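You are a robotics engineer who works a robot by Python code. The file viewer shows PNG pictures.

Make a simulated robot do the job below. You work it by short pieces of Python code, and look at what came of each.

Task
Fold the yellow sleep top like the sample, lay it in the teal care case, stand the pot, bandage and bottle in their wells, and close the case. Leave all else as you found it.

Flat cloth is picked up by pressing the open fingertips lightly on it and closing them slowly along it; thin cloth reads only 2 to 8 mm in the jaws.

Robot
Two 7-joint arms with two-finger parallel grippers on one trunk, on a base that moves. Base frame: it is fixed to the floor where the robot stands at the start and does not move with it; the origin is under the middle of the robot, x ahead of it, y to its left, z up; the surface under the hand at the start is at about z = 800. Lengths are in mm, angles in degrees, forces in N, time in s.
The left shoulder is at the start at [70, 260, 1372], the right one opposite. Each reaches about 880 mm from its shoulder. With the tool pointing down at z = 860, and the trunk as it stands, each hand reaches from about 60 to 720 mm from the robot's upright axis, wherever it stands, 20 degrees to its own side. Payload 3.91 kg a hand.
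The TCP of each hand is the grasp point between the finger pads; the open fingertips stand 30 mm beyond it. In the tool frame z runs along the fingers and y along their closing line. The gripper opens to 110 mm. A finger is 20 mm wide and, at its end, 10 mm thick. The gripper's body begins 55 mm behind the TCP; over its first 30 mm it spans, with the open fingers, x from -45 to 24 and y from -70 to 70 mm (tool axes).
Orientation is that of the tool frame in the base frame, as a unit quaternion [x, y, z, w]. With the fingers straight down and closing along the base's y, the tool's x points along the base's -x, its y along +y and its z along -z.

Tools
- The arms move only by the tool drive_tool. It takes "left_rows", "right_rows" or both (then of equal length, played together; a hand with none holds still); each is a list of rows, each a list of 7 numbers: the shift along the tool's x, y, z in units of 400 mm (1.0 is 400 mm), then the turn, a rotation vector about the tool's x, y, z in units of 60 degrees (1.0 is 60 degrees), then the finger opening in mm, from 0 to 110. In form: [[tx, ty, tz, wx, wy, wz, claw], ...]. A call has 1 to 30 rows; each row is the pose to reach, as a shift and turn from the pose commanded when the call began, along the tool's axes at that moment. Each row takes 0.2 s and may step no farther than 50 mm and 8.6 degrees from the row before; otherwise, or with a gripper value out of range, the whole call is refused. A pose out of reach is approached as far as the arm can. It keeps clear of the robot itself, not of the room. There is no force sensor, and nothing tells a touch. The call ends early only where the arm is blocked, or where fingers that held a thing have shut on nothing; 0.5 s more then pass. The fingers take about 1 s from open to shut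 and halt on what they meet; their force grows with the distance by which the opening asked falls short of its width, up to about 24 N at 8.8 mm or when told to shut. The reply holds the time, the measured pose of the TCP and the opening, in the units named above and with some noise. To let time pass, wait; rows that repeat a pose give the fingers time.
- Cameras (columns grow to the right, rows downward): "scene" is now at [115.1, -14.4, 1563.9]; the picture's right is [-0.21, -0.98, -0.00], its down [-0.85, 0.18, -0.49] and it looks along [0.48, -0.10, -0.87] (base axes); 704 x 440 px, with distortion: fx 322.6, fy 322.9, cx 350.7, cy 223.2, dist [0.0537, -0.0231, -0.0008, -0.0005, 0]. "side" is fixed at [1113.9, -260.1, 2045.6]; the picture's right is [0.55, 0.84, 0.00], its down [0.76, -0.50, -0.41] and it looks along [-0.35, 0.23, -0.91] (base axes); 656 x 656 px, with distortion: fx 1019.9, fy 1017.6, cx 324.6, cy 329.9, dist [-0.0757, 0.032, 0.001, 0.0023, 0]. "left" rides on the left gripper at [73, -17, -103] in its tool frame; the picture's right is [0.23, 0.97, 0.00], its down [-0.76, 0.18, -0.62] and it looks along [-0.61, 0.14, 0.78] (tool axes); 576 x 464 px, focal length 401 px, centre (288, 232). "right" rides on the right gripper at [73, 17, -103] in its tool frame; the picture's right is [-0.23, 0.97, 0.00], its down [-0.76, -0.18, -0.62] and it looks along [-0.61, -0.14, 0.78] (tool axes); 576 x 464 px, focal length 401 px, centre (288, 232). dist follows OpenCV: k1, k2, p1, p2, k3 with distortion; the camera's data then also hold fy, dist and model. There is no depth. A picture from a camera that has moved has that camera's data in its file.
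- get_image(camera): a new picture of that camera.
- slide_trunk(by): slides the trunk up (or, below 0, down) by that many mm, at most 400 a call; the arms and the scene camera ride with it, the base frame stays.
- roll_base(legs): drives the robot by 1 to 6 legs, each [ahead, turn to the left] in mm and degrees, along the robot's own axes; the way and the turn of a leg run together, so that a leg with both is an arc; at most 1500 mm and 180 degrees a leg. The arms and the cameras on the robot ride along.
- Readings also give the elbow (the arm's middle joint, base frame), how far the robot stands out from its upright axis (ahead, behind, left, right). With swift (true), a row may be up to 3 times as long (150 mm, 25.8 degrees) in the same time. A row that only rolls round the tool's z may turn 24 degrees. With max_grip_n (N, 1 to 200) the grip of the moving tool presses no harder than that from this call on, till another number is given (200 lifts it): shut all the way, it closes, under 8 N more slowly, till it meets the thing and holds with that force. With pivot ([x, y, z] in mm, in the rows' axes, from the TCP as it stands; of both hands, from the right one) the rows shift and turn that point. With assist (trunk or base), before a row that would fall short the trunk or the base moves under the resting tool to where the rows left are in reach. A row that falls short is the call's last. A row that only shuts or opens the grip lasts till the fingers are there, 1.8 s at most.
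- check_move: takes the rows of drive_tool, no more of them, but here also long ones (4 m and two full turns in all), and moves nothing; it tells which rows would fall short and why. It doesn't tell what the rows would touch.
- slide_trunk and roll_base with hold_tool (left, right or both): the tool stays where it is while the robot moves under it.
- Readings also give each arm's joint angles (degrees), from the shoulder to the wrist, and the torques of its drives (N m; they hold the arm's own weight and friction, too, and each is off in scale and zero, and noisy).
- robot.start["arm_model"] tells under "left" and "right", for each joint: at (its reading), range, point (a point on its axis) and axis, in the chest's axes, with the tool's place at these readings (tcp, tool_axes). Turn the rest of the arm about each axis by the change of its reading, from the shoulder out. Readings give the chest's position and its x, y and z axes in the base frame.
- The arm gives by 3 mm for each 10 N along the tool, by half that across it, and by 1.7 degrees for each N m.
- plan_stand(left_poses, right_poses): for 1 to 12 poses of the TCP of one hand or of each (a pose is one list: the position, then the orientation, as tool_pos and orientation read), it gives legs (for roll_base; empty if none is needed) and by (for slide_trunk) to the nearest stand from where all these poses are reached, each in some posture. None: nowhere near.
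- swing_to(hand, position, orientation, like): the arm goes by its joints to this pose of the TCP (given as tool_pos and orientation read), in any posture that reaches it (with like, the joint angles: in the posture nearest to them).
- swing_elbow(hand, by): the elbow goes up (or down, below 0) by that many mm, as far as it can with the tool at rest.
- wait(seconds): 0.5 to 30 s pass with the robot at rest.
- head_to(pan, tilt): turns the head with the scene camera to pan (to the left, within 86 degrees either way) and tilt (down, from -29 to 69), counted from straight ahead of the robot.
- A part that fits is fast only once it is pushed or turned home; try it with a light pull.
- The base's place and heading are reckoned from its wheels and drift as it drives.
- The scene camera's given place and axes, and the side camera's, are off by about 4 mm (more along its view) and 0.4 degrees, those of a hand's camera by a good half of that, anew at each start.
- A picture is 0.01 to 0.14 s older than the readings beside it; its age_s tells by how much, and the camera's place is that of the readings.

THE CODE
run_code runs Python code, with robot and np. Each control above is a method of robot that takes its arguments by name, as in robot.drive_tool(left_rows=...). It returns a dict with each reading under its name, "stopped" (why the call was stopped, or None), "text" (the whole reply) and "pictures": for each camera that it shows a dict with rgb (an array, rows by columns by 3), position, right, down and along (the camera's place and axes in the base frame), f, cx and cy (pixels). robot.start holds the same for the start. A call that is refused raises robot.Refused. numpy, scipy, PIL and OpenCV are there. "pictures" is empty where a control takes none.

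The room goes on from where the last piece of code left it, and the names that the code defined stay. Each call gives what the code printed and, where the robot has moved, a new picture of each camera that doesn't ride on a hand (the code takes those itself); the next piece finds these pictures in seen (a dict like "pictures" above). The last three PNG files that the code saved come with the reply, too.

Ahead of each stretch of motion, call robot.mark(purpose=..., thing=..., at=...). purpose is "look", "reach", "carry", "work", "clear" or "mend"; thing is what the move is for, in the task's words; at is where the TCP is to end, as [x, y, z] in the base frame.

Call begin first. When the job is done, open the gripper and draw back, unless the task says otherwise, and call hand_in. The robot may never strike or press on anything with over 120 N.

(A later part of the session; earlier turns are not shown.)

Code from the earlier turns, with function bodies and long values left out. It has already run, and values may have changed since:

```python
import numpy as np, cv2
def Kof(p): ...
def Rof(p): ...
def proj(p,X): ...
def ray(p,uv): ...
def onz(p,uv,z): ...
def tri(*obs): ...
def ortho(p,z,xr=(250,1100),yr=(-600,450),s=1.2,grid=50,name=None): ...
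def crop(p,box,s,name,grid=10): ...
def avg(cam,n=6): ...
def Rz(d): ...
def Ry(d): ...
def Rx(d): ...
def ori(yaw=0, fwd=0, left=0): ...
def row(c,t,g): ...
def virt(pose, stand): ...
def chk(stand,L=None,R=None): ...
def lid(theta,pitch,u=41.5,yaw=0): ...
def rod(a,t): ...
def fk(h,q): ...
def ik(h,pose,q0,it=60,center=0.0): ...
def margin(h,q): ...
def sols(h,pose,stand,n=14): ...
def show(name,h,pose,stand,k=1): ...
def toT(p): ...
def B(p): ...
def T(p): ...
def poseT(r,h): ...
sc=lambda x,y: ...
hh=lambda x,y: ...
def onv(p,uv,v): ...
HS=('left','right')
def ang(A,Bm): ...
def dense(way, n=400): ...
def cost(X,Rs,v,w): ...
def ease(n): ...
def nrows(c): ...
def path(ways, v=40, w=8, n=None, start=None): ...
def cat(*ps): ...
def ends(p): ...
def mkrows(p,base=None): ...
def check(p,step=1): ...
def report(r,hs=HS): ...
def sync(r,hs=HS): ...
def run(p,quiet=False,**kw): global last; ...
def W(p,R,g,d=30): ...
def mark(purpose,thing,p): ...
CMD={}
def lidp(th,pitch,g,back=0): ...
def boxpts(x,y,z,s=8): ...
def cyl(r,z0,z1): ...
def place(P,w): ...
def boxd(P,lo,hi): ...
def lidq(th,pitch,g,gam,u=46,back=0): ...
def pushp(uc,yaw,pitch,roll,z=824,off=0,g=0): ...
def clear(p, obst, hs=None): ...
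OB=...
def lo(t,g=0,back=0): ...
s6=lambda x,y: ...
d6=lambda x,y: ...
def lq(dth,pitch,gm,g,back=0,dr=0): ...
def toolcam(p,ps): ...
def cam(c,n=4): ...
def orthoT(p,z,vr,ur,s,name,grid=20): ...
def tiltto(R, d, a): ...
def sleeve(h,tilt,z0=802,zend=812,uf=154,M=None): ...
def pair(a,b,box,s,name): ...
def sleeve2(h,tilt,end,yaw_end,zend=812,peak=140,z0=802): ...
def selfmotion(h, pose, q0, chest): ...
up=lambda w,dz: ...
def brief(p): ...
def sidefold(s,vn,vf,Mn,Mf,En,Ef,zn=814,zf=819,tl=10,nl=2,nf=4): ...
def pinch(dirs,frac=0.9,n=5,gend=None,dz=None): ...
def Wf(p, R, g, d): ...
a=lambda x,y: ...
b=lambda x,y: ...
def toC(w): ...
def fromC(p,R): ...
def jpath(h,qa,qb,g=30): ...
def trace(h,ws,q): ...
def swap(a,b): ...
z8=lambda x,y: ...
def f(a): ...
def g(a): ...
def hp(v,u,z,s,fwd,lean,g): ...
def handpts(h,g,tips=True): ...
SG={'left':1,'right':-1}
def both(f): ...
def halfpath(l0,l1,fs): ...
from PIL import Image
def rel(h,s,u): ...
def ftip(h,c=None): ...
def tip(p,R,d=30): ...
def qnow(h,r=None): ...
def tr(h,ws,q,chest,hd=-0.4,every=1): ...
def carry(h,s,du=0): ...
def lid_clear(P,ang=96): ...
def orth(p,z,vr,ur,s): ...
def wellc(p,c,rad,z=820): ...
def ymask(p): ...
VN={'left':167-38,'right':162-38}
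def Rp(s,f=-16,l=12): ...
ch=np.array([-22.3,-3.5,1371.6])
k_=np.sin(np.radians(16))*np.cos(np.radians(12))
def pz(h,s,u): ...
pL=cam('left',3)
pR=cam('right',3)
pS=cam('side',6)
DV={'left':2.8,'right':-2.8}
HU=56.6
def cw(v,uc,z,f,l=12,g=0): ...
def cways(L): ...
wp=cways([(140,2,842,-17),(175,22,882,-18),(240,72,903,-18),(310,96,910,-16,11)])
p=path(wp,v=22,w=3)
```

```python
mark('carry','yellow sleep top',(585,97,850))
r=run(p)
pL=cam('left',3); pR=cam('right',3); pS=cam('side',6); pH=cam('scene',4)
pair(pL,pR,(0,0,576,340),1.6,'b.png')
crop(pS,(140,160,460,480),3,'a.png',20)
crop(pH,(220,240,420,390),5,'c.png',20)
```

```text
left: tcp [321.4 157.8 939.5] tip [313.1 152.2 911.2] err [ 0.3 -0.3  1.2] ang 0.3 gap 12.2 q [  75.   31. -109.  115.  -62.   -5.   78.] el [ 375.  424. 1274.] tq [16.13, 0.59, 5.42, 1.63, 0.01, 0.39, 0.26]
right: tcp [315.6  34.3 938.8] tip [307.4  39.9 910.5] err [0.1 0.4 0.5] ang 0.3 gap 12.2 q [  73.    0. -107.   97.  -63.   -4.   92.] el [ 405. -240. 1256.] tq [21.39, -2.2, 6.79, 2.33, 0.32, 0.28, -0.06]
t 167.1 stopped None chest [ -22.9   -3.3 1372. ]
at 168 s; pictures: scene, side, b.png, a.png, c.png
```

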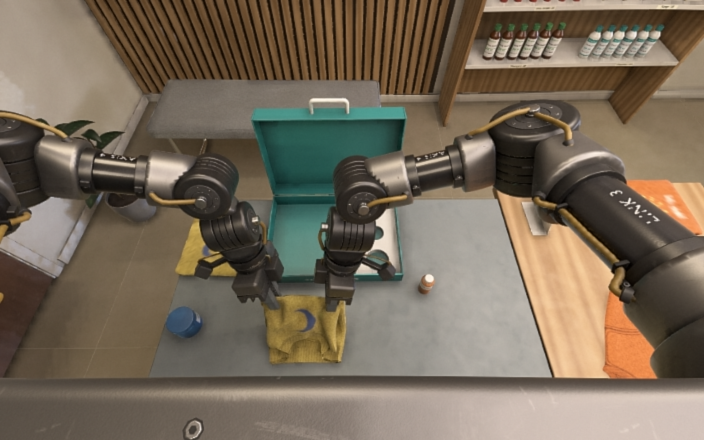

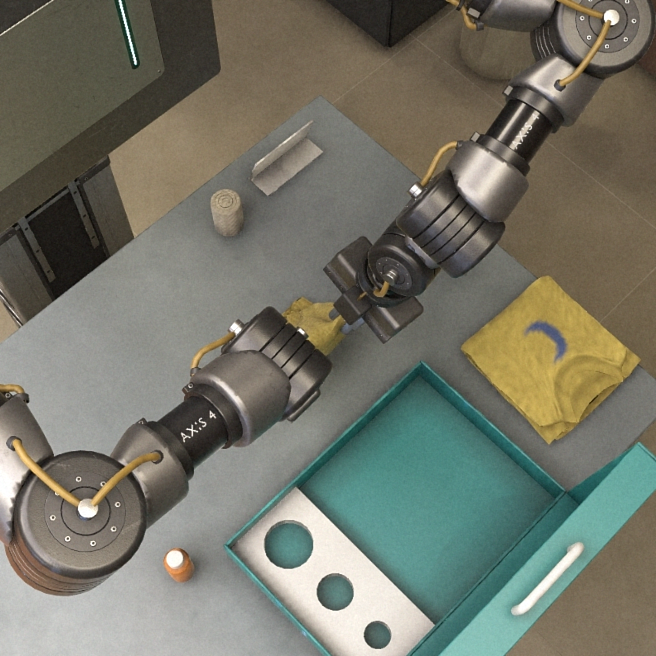

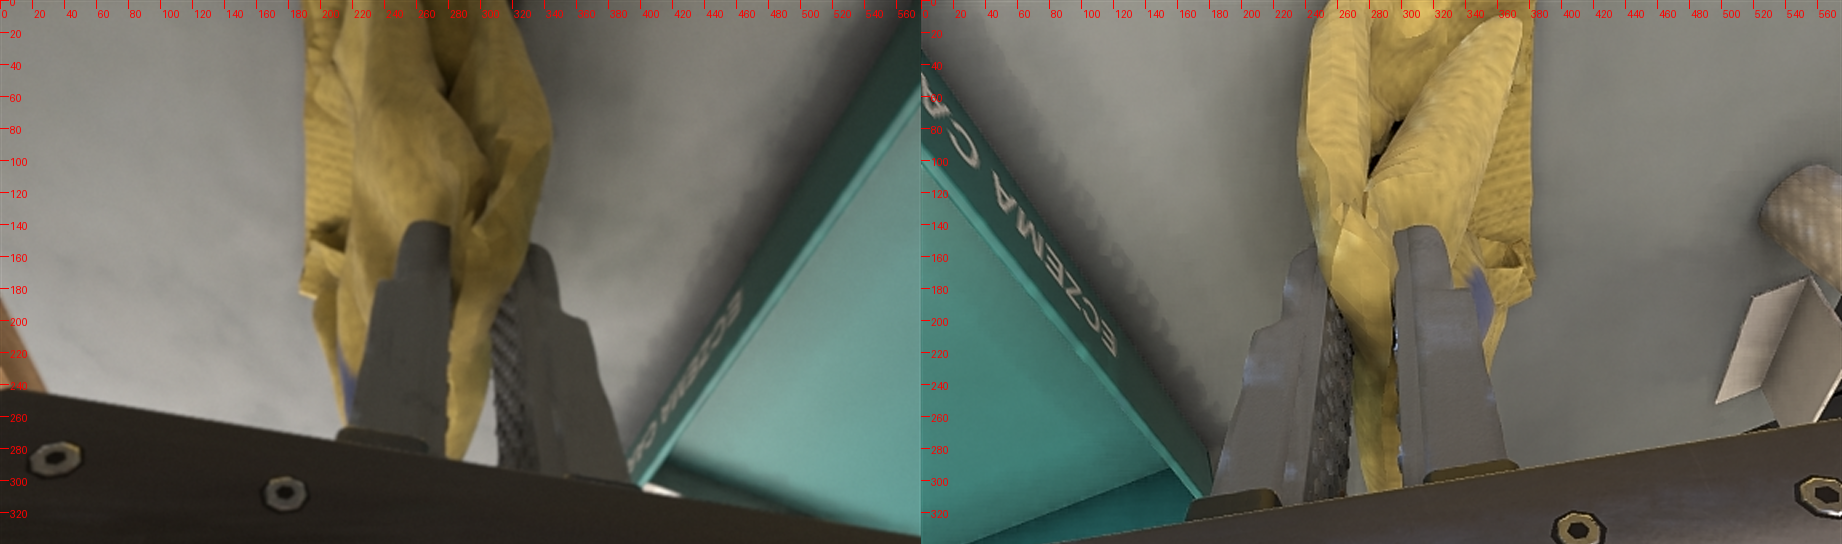

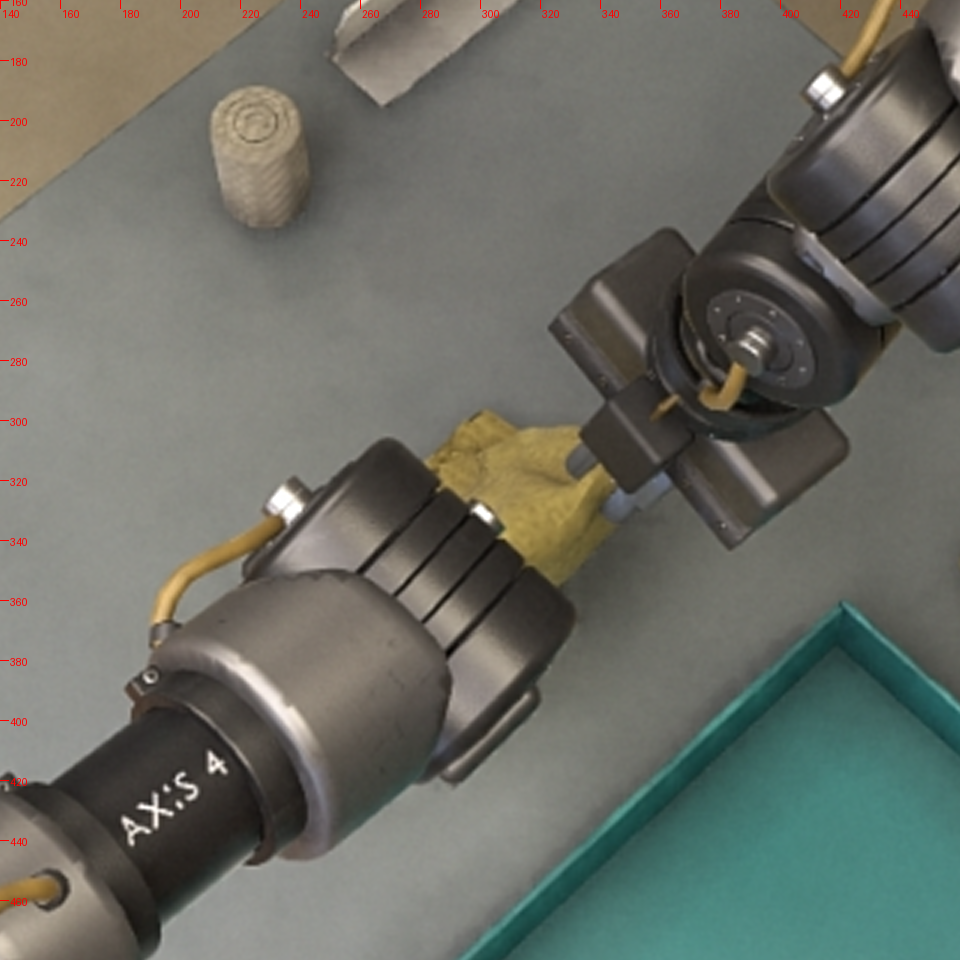

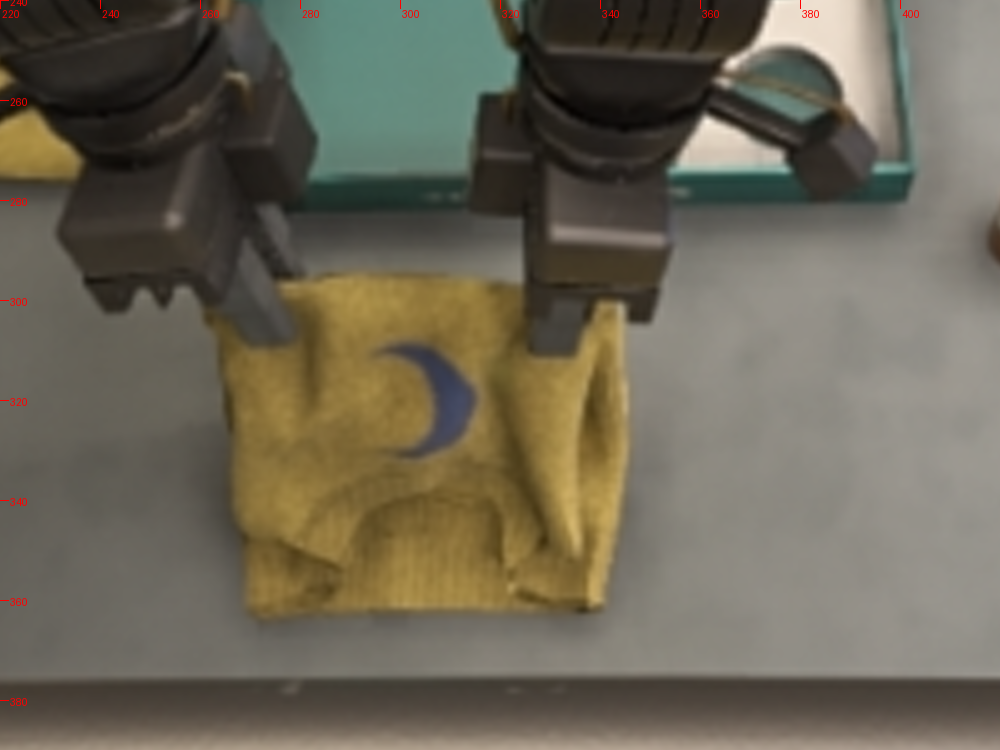

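```python
print('hem',onz(pH,(270,363),805).round(),onz(pH,(340,362),805).round())
wp=cways([(400,97,920,-13,10.5),(460,97,921,-10,10),(507,97,908,-6,10),(541,97,880,-2,10)])
p=path(wp,v=22,w=3)
print(len(p['left'])); brief(p); clear(p,OB)
for h in HS:
    print(h,lid_clear(place(handpts(h,12),p[h][-1])))
    for x in [(583,97,822,4,10,12),(600,97,822,10,10,46)]:
        w=cw(*x)[h]; print('   ',lid_clear(place(handpts(h,x[-1]),w)))
```

```text
hem [216. 173. 805.] [216.  21. 805.]
13
{'hands': (53.0, 6), 'l-case': (37.0, 12), 'l-lid': (29.4, 12), 'r-case': (37.0, 12), 'r-lid': (35.0, 12)}
left {'top': 82.7, 'wl': 46.4, 'wr': 270.6, 'wf': 67.0, 'wb': 96.1}
    {'top': 44.6, 'wl': 14.0, 'wr': 259.3, 'wf': 50.4, 'wb': 41.2}
    {'top': 38.0, 'wl': 10.6, 'wr': 257.6, 'wf': 60.0, 'wb': 10.4}
right {'top': 88.3, 'wl': 165.1, 'wr': 126.9, 'wf': 72.6, 'wb': 101.4}
    {'top': 50.2, 'wl': 153.0, 'wr': 99.9, 'wf': 56.0, 'wb': 46.8}
    {'top': 43.6, 'wl': 149.9, 'wr': 96.3, 'wf': 65.5, 'wb': 15.9}
at 168 s; pictures: scene, side
```

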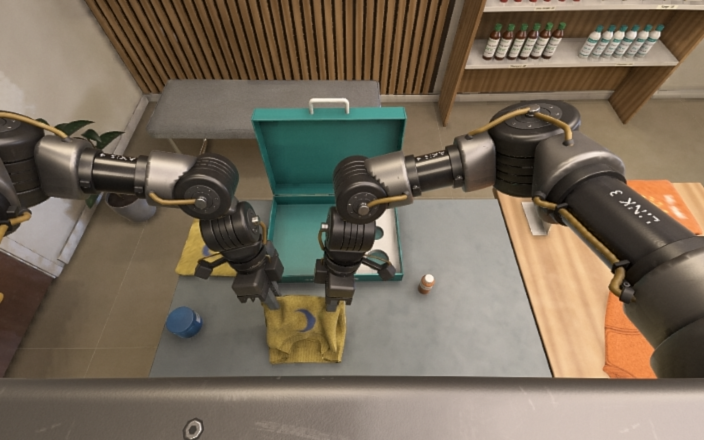

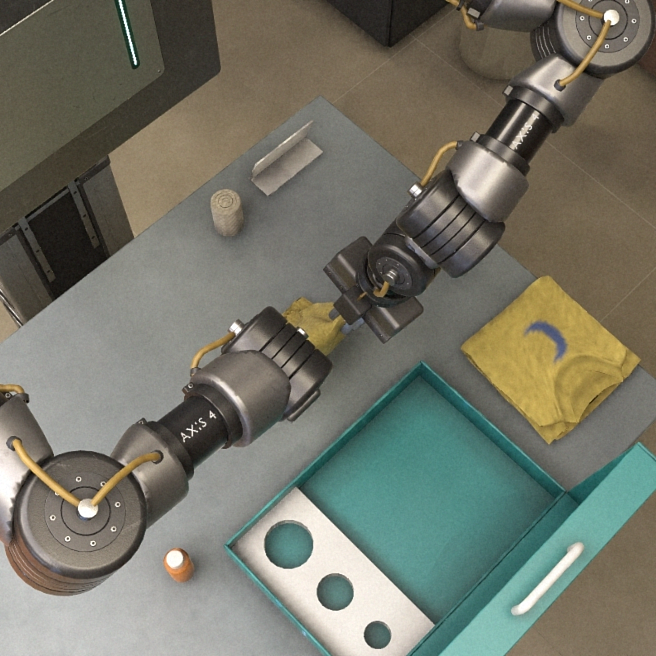

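```python
mark('carry','yellow sleep top',(585,97,850))
r=run(p)
pL=cam('left',3); pR=cam('right',3); pS=cam('side',6); pH=cam('scene',4)
pair(pL,pR,(0,0,576,340),1.6,'b.png')
crop(pH,(240,170,420,305),5.5,'c.png',20)
```

```text
left: tcp [545.5 157.9 910.3] tip [544.5 152.6 880.8] err [ 0.7 -0.9  0.8] ang 0.2 gap 12.0 q [  77.   20. -110.   71.  -56.    4.   53.] el [ 405.  352. 1281.] tq [21.29, 0.95, 5.59, -0.44, 0.06, -0.1, 0.16]
right: tcp [539.3  35.5 910.6] tip [538.3  40.7 881.1] err [0.  0.3 1.1] ang 0.2 gap 12.0 q [  76.  -11. -116.   47.  -56.   12.   62.] el [ 398. -168. 1272.] tq [25.29, -1.74, 4.65, -0.66, 0.33, -0.01, -0.06]
t 170.9 stopped None chest [ -22.6   -3.7 1371.2]
at 172 s; pictures: scene, side, b.png, c.png
```

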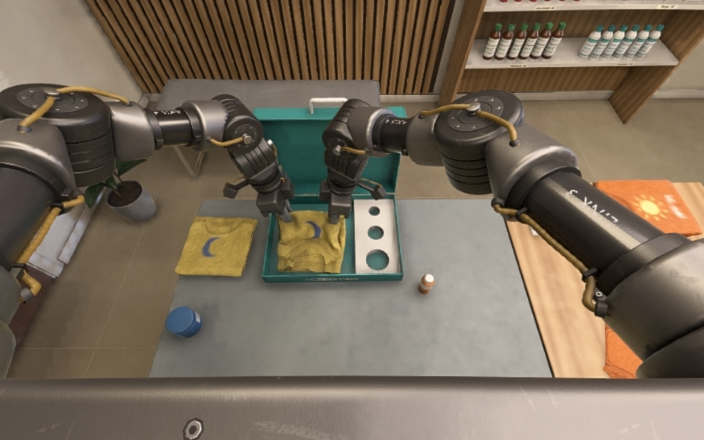

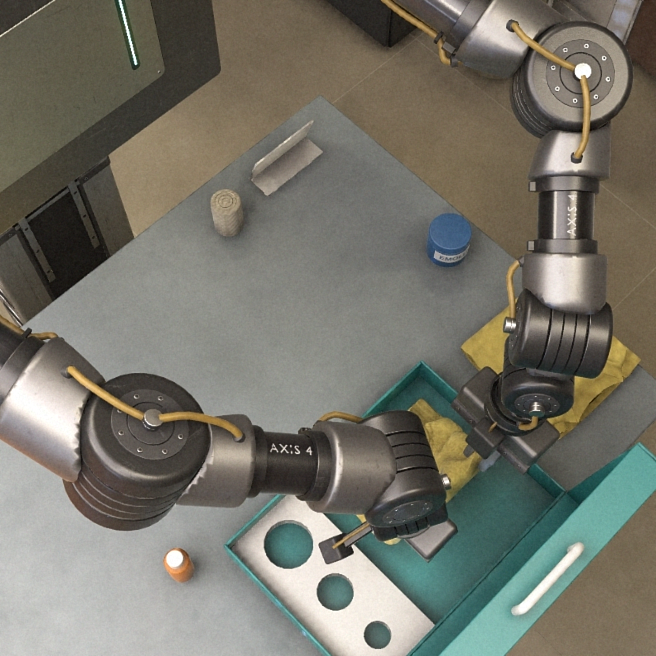

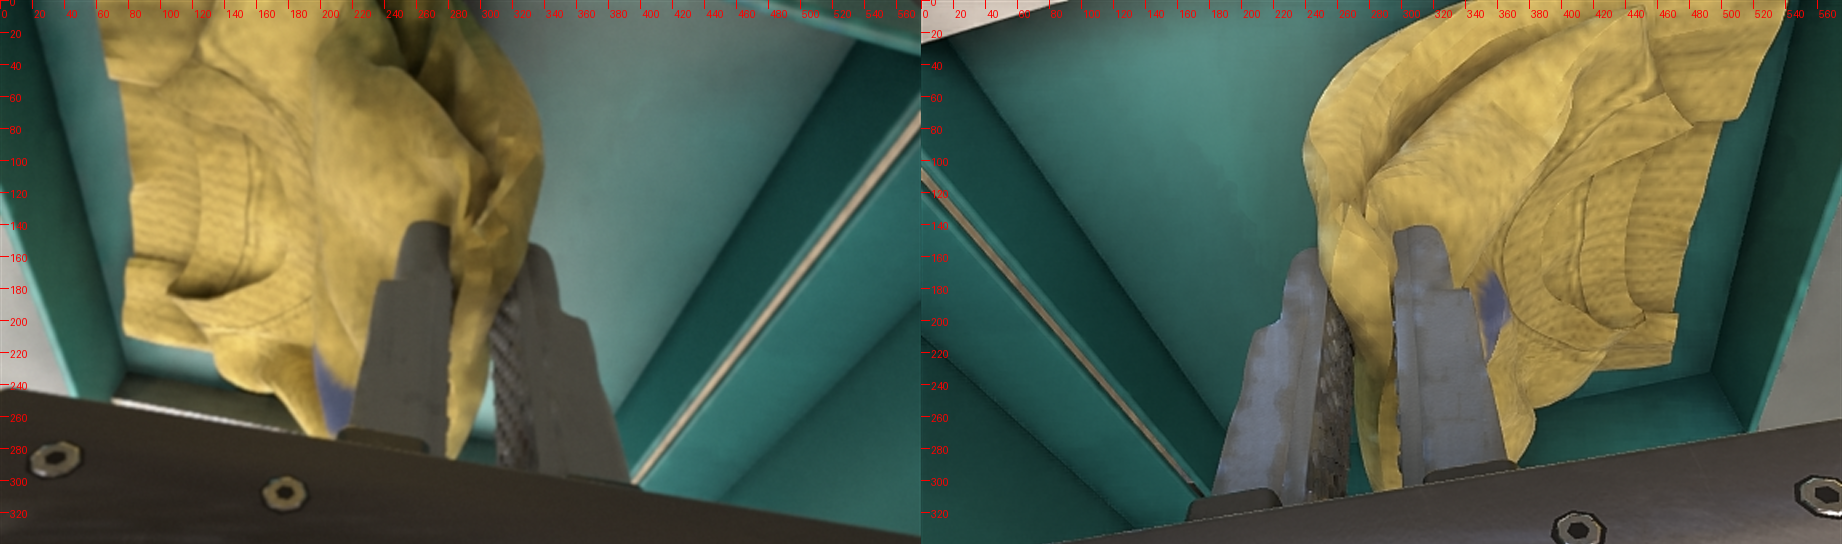

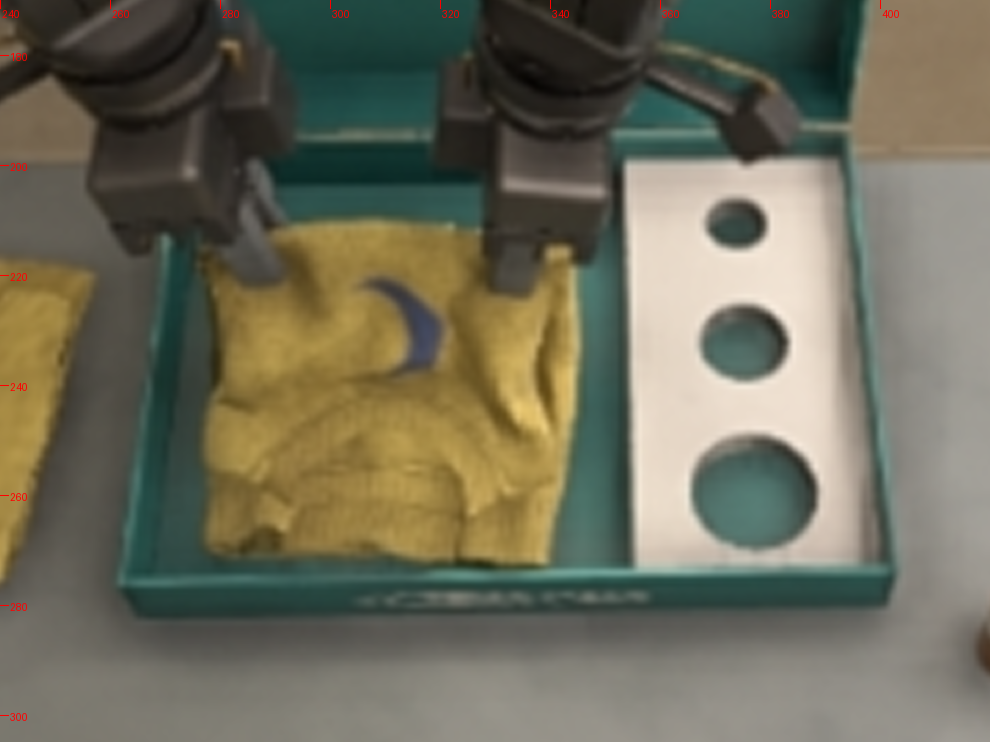

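```python
orthoT(pH,812,(390,660),(-30,230),3.4,'a.png')
print('hemL',tri((pR,(470,226)),(pH,(278,270))),'hemR',tri((pL,(77,208)),(pH,(339.5,272))))
print('collar tips',tri((pL,(105,182)),(pH,(325,263))), tri((pR,(451,198)),(pH,(291,265))))
for uv in [(470,226),(472,195),(478,150),(497,85),(530,5)]: print(onz(pR,uv,806).round())
```

```text
hemL (array([430.4, 179.3, 812.8]), array([0.3, 0.3])) hemR (array([419.8,  25.4, 816.3]), array([2.2, 2.2]))
collar tips (array([443.5,  61.5, 820.9]), array([1.1, 1.1])) (array([445.1, 148.6, 810.7]), array([0.7, 0.7]))
[427. 188. 806.]
[429. 156. 806.]
[431. 117. 806.]
[426.  76. 806.]
[418.  38. 806.]
at 172 s; pictures: a.png
```

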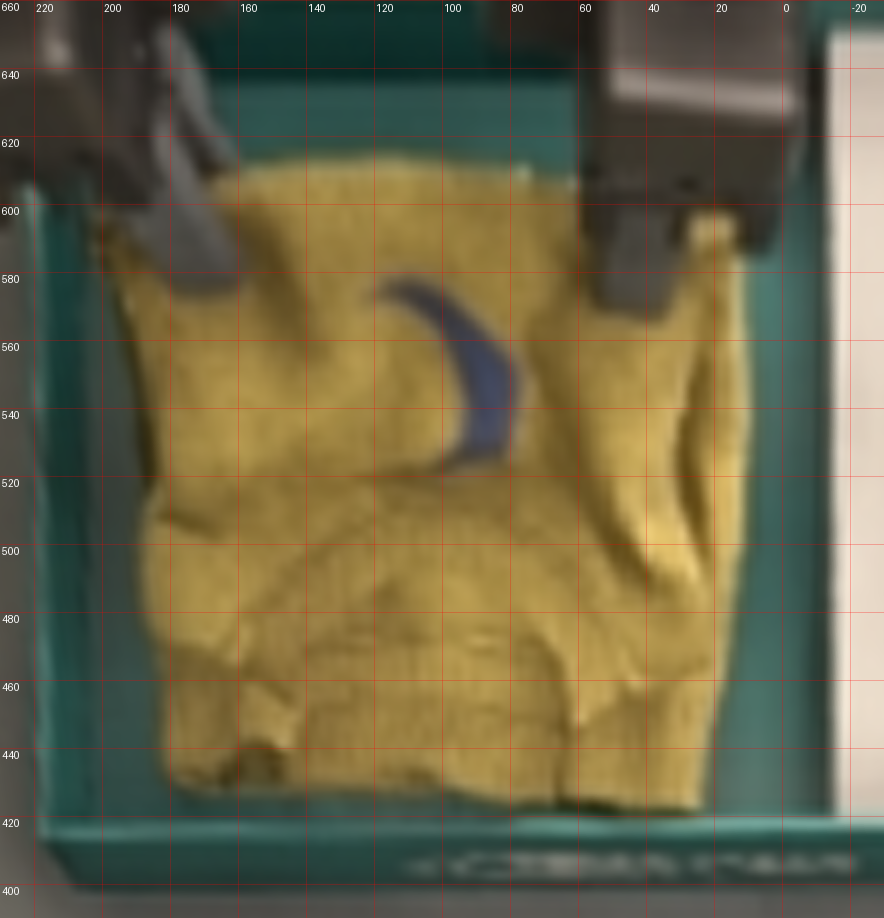

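```python
DV={'left':2.0,'right':-2.0}
wp=cways([(563,96,853,1,10),(579,95.5,826,5,10)])
p=path(wp,v=14,w=3)
print(len(p['left'])); brief(p)
for h in HS: print(h,lid_clear(place(handpts(h,12),p[h][-1])))
mark('carry','yellow sleep top',(577,96,855))
r=run(p)
pL=cam('left',3); pR=cam('right',3); pH=cam('scene',4)
pair(pL,pR,(0,0,576,340),1.6,'b.png')
orthoT(pH,815,(390,660),(-30,230),3.4,'a.png')
```

```text
6
left {'top': 51.5, 'wl': 19.9, 'wr': 259.5, 'wf': 59.4, 'wb': 46.6}
right {'top': 55.4, 'wl': 156.6, 'wr': 104.0, 'wf': 63.4, 'wb': 50.6}
left: tcp [578.3 156.2 857.3] tip [581.1 151.2 827.9] err [-0.1 -1.   1.9] ang 0.6 gap 12.0 q [  72.   16. -113.   60.  -46.    1.   48.] el [ 400.  327. 1246.] tq [20.89, 0.69, 4.68, -0.79, 0.11, -0.17, 0.18]
right: tcp [573.9  34.  857.2] tip [576.6  39.3 827.8] err [-0.5  0.3  1.8] ang 0.3 gap 12.0 q [  68.  -19. -125.   24.  -47.   16.   56.] el [ 364. -121. 1225.] tq [25.49, -3.2, 2.09, -2.08, 0.35, -0.26, -0.11]
t 173.4 stopped None chest [ -23.1   -4.2 1372.1]
at 174 s; pictures: scene, side, b.png, a.png
```

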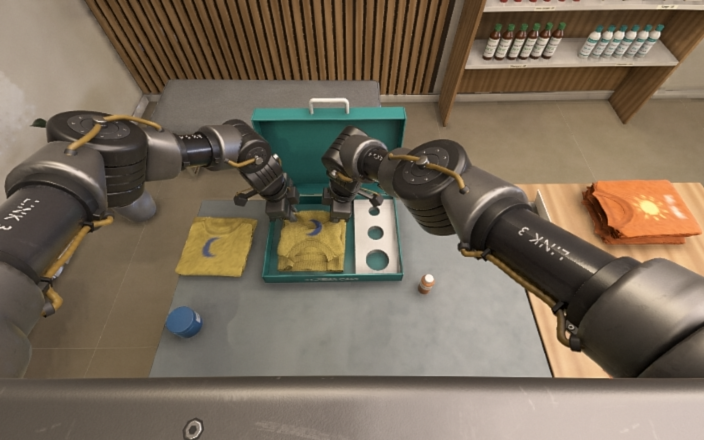

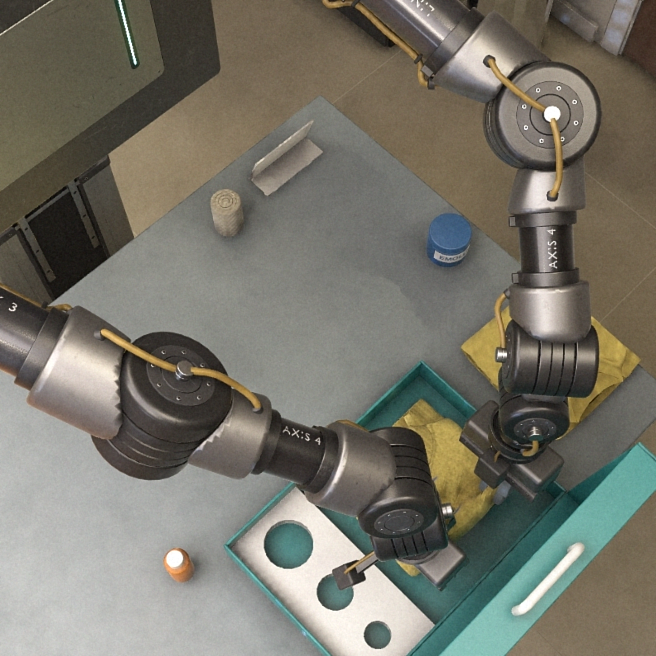

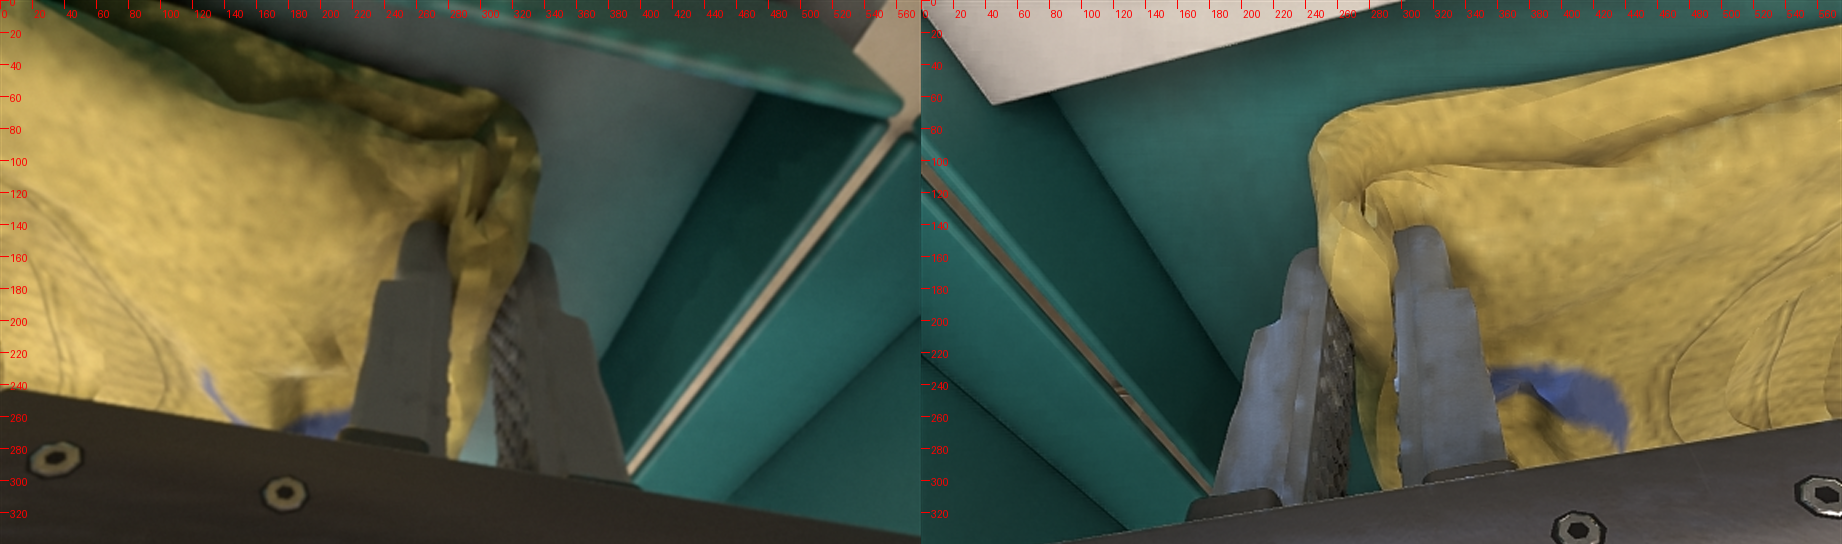

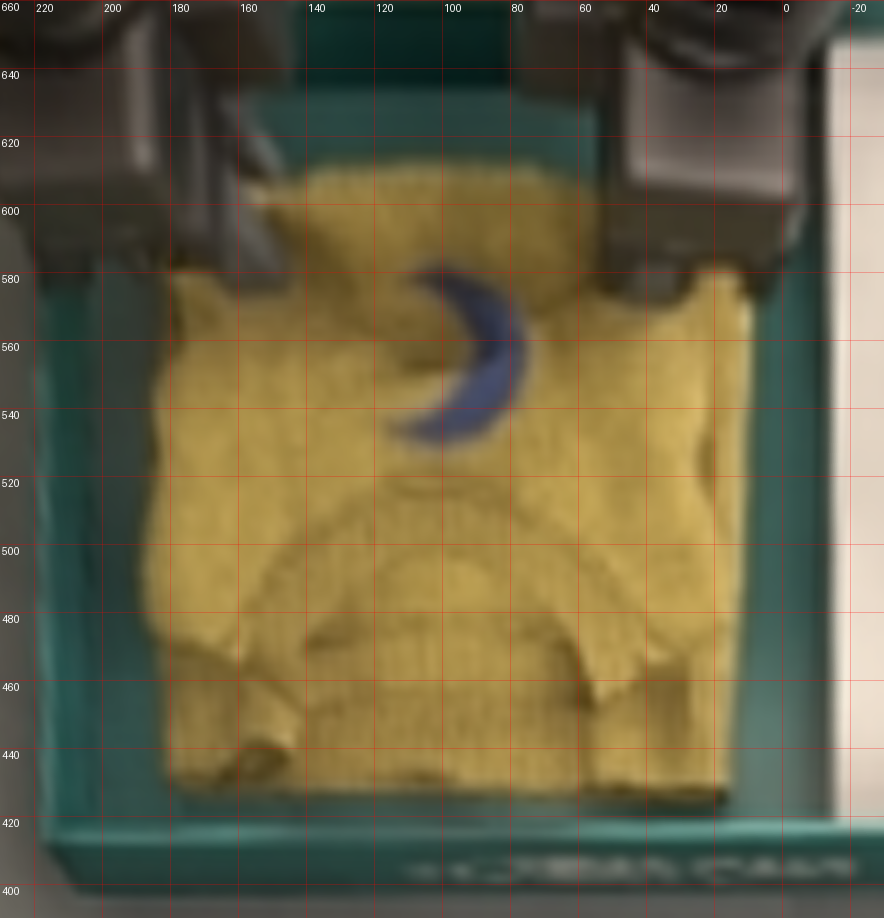

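```python
UU={'left':95.5+HU,'right':95.5-HU}; VN={'left':581-6,'right':577-6}
wp=both(lambda h,s,u:[Wf((VN[h]+dv,u,826),ori(-90*s,f,-s*10),g,(1,0,0)) for g,f,dv in [(22,7,0),(33,9.5,0.5),(44,12,1)]])
p=wp; brief(p)
for h in HS: print(h,lid_clear(place(handpts(h,44),p[h][-1])), place(handpts(h,44),p[h][-1])[:,0].max())
mark('clear','yellow sleep top',p['left'][-1][0])
r=run(p)
pL=cam('left',3); pR=cam('right',3); pH=cam('scene',4); pS=cam('side',4)
pair(pL,pR,(0,0,576,340),1.6,'b.png')
orthoT(pH,815,(390,660),(-30,230),3.4,'a.png')
```

```text
left {'top': 47.7, 'wl': 16.1, 'wr': 259.0, 'wf': 71.9, 'wb': 20.8} 648.3170855480006
right {'top': 51.7, 'wl': 155.0, 'wr': 102.5, 'wf': 75.8, 'wb': 24.5} 644.3170855480006
left: tcp [591.6 157.2 861.3] tip [597.9 152.2 832.4] err [ 0.3 -0.8  1.9] ang 0.3 gap 43.9 q [  72.   18. -113.   64.  -42.   -7.   49.] el [ 397.  342. 1246.] tq [20.55, 0.67, 5.67, -0.49, 0.56, -0.2, 0.21]
right: tcp [587.7  33.2 860. ] tip [594.   38.3 831.1] err [0.4 0.1 0.6] ang 0.2 gap 43.7 q [  69.  -14. -120.   35.  -44.    3.   58.] el [ 378. -150. 1231.] tq [25.33, -4.1, 3.14, -1.48, 0.67, -0.01, -0.19]
t 176.1 stopped None chest [ -22.7   -3.7 1372. ]
at 178 s; pictures: scene, side, b.png, a.png
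```

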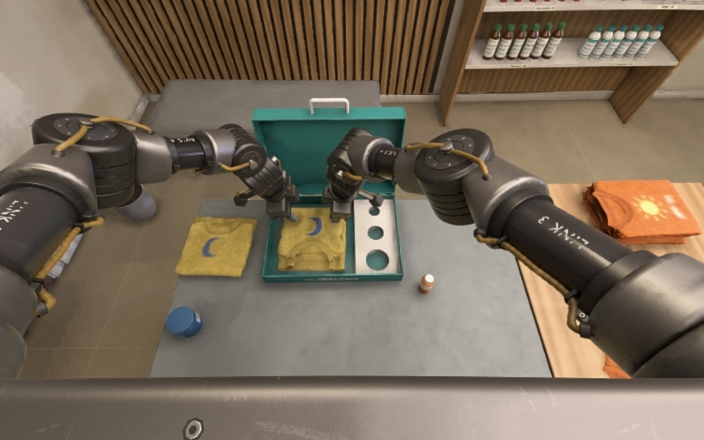

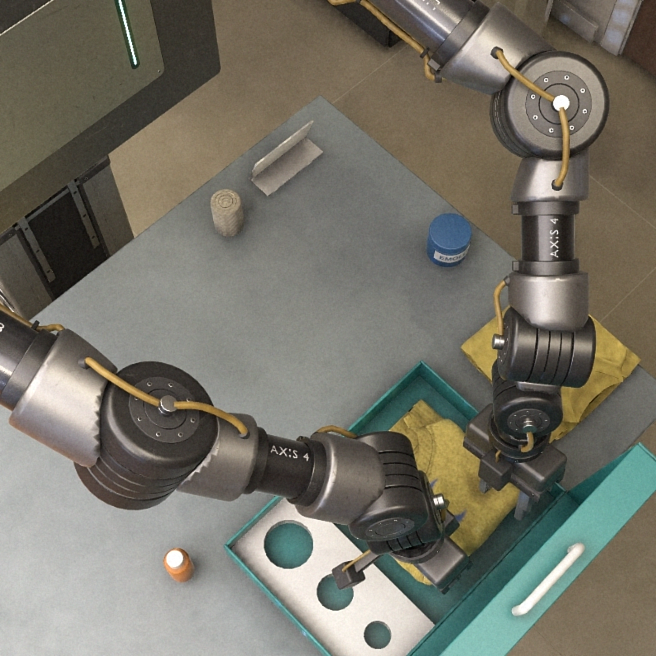

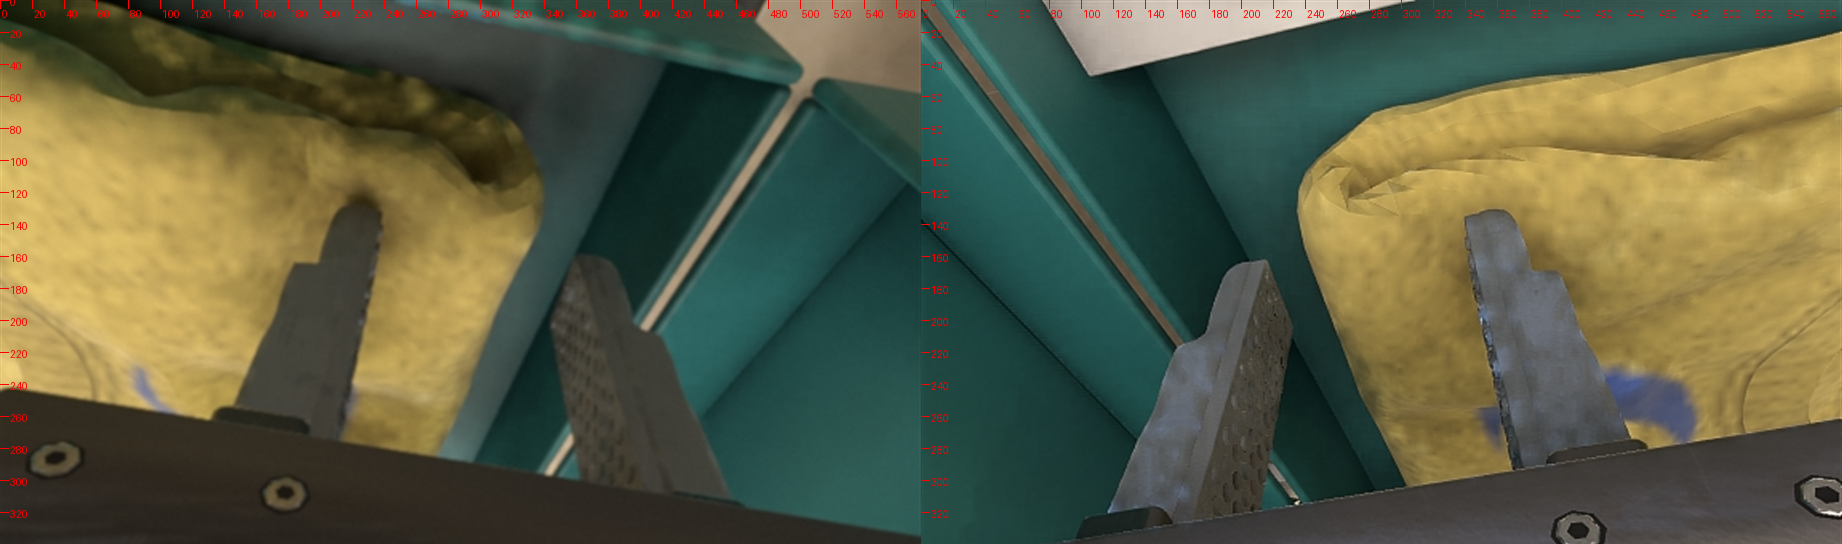

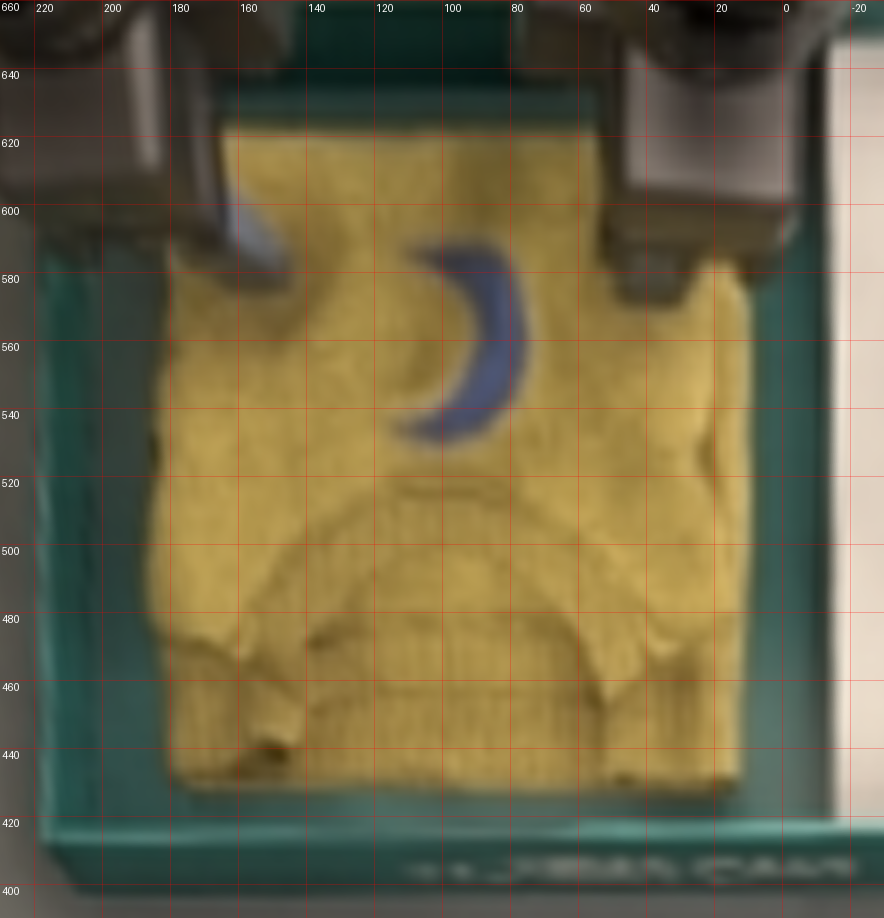

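```python
wp=both(lambda h,s,u:[hp(592+2*s,u,852,s,11,10,44),hp(550,u+s*2,872,s,4,10,42),hp(472,u+s*4,872,s,-6,10,40)])
p=path(wp,v=25,w=4); print(len(p['left'])); brief(p)
for h in HS: print(h,min(min(lid_clear(place(handpts(h,44),w)).values()) for w in p[h]))
mark('clear','yellow sleep top',p['left'][-1][0])
r=run(p)
pL=cam('left',3); pR=cam('right',3); pH=cam('scene',4); pS=cam('side',6)
pair(pL,pR,(0,0,576,340),1.6,'b.png')
orthoT(pS,818,(390,660),(-30,460),2.6,'a.png')
```

```text
7
left 17.7
right 26.6
left: tcp [475.6 160.9 902.1] tip [472.6 155.8 872.7] err [ 0.4 -0.4  0.7] ang 0.4 gap 40.8 q [  76.   24. -110.   85.  -57.   -1.   60.] el [ 393.  383. 1274.] tq [20.05, 0.67, 5.94, 0.4, 0.1, 0.22, 0.1]
right: tcp [474.6  30.1 901.7] tip [471.6  35.3 872.3] err [-0.6  0.4  0.3] ang 0.4 gap 40.8 q [  75.   -5. -112.   64.  -58.    4.   70.] el [ 404. -205. 1264.] tq [24.67, -2.62, 5.59, 0.34, 0.26, 0.3, -0.17]
t 181.9 stopped None chest [ -22.8   -3.4 1372. ]
at 182 s; pictures: scene, side, b.png, a.png
```

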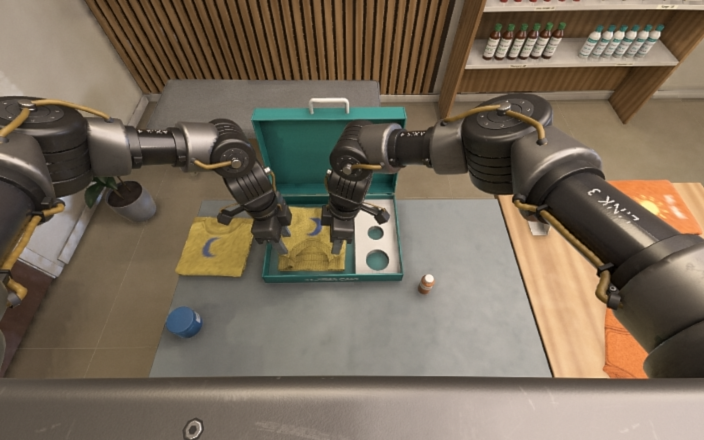

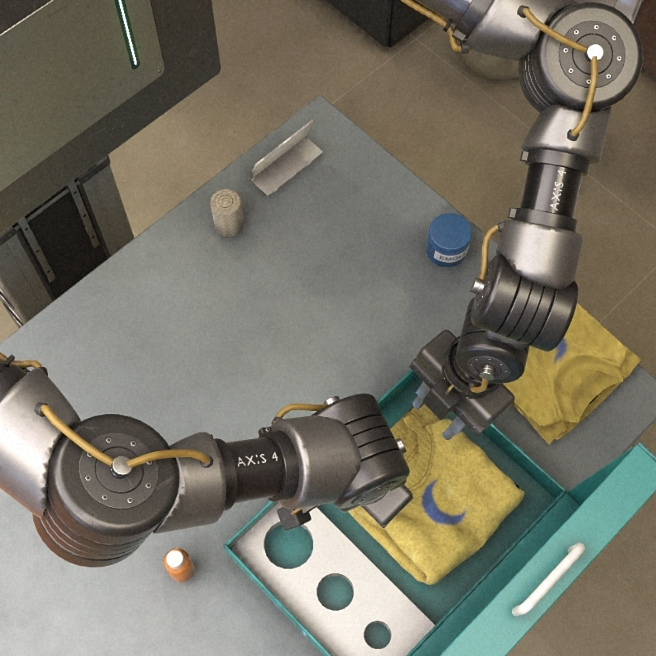

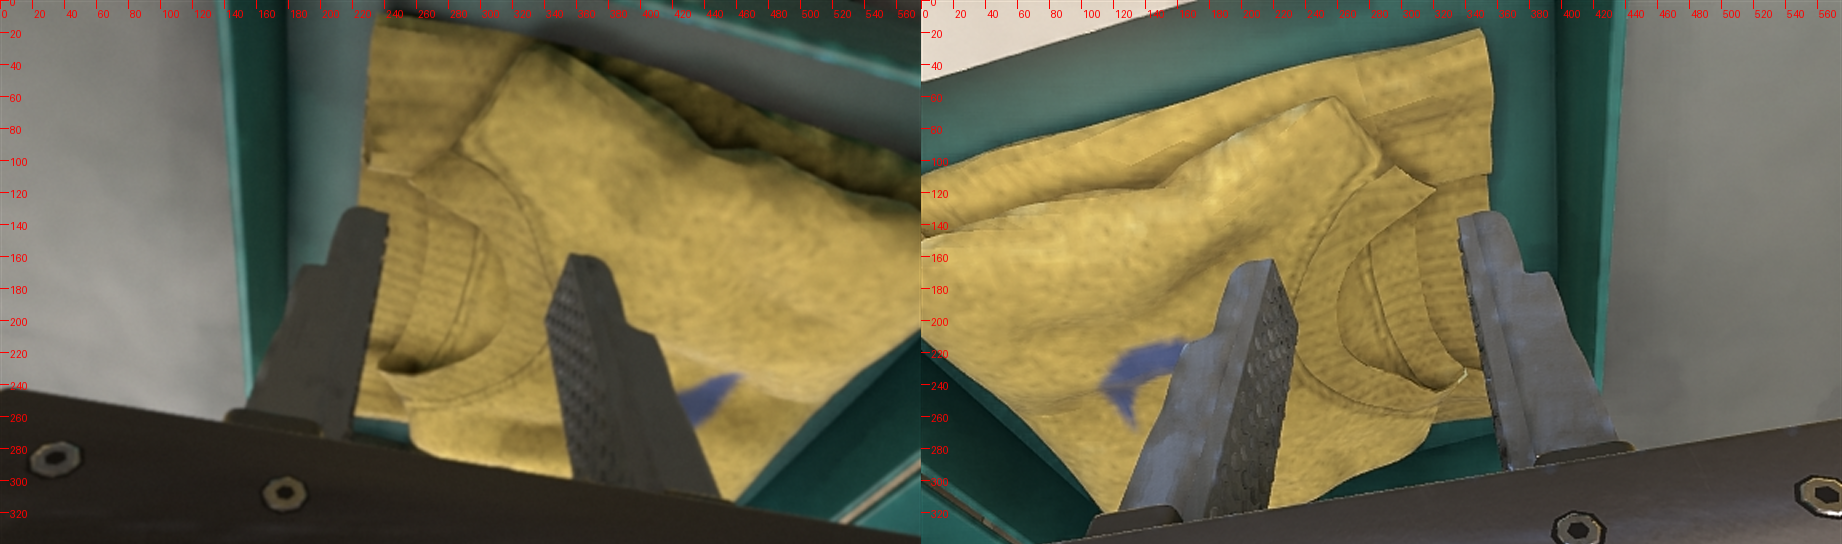

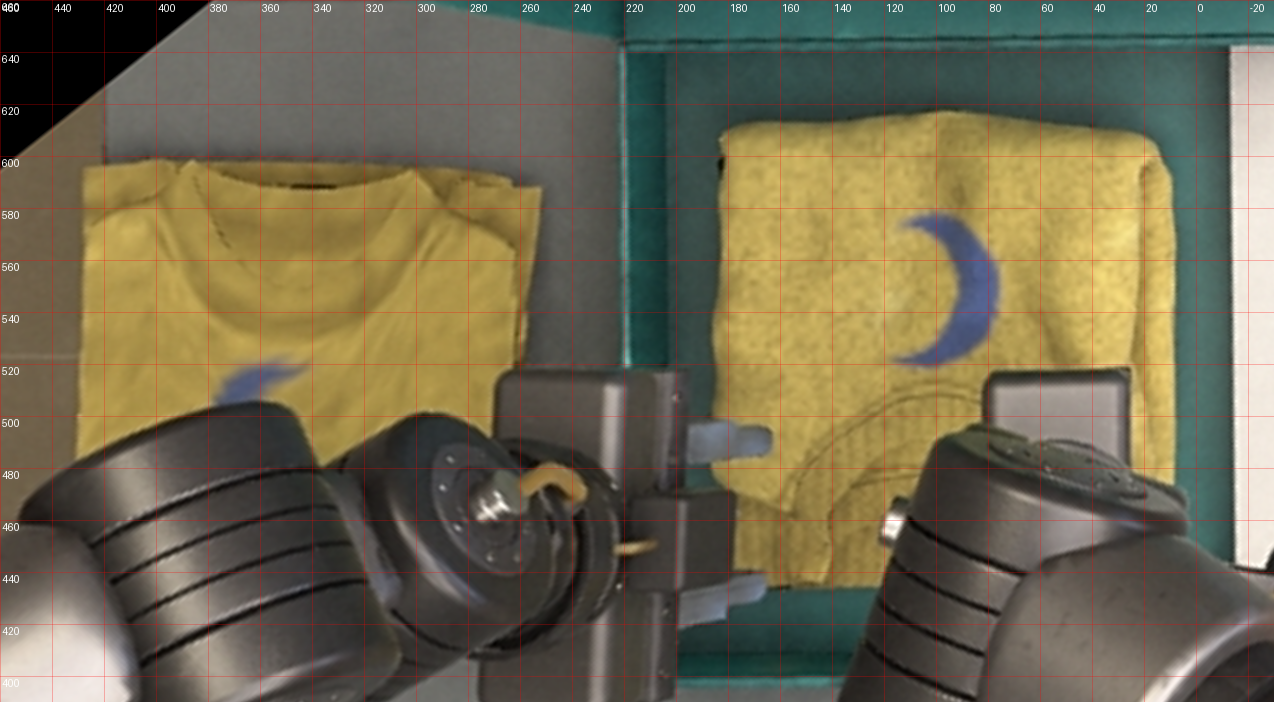

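```python
pS=cam('side',8); pH=cam('scene',8)
ims=[]
for p_,box in [(pS,(415,205,485,275)),(pH,(150,288,220,358)),(pS,(145,530,215,600)),(pH,(392,250,462,320)),(pS,(192,178,262,248))]:
    crop(p_,box,7,'t.png',10); ims.append(np.array(Image.open('t.png').convert('RGB')))
ims.append(np.zeros_like(ims[0]))
Image.fromarray(np.vstack([np.hstack(ims[0::2]),np.hstack(ims[1::2])])).save('a.png')
import os; os.remove('t.png')
```

```text
at 182 s; pictures: a.png
```

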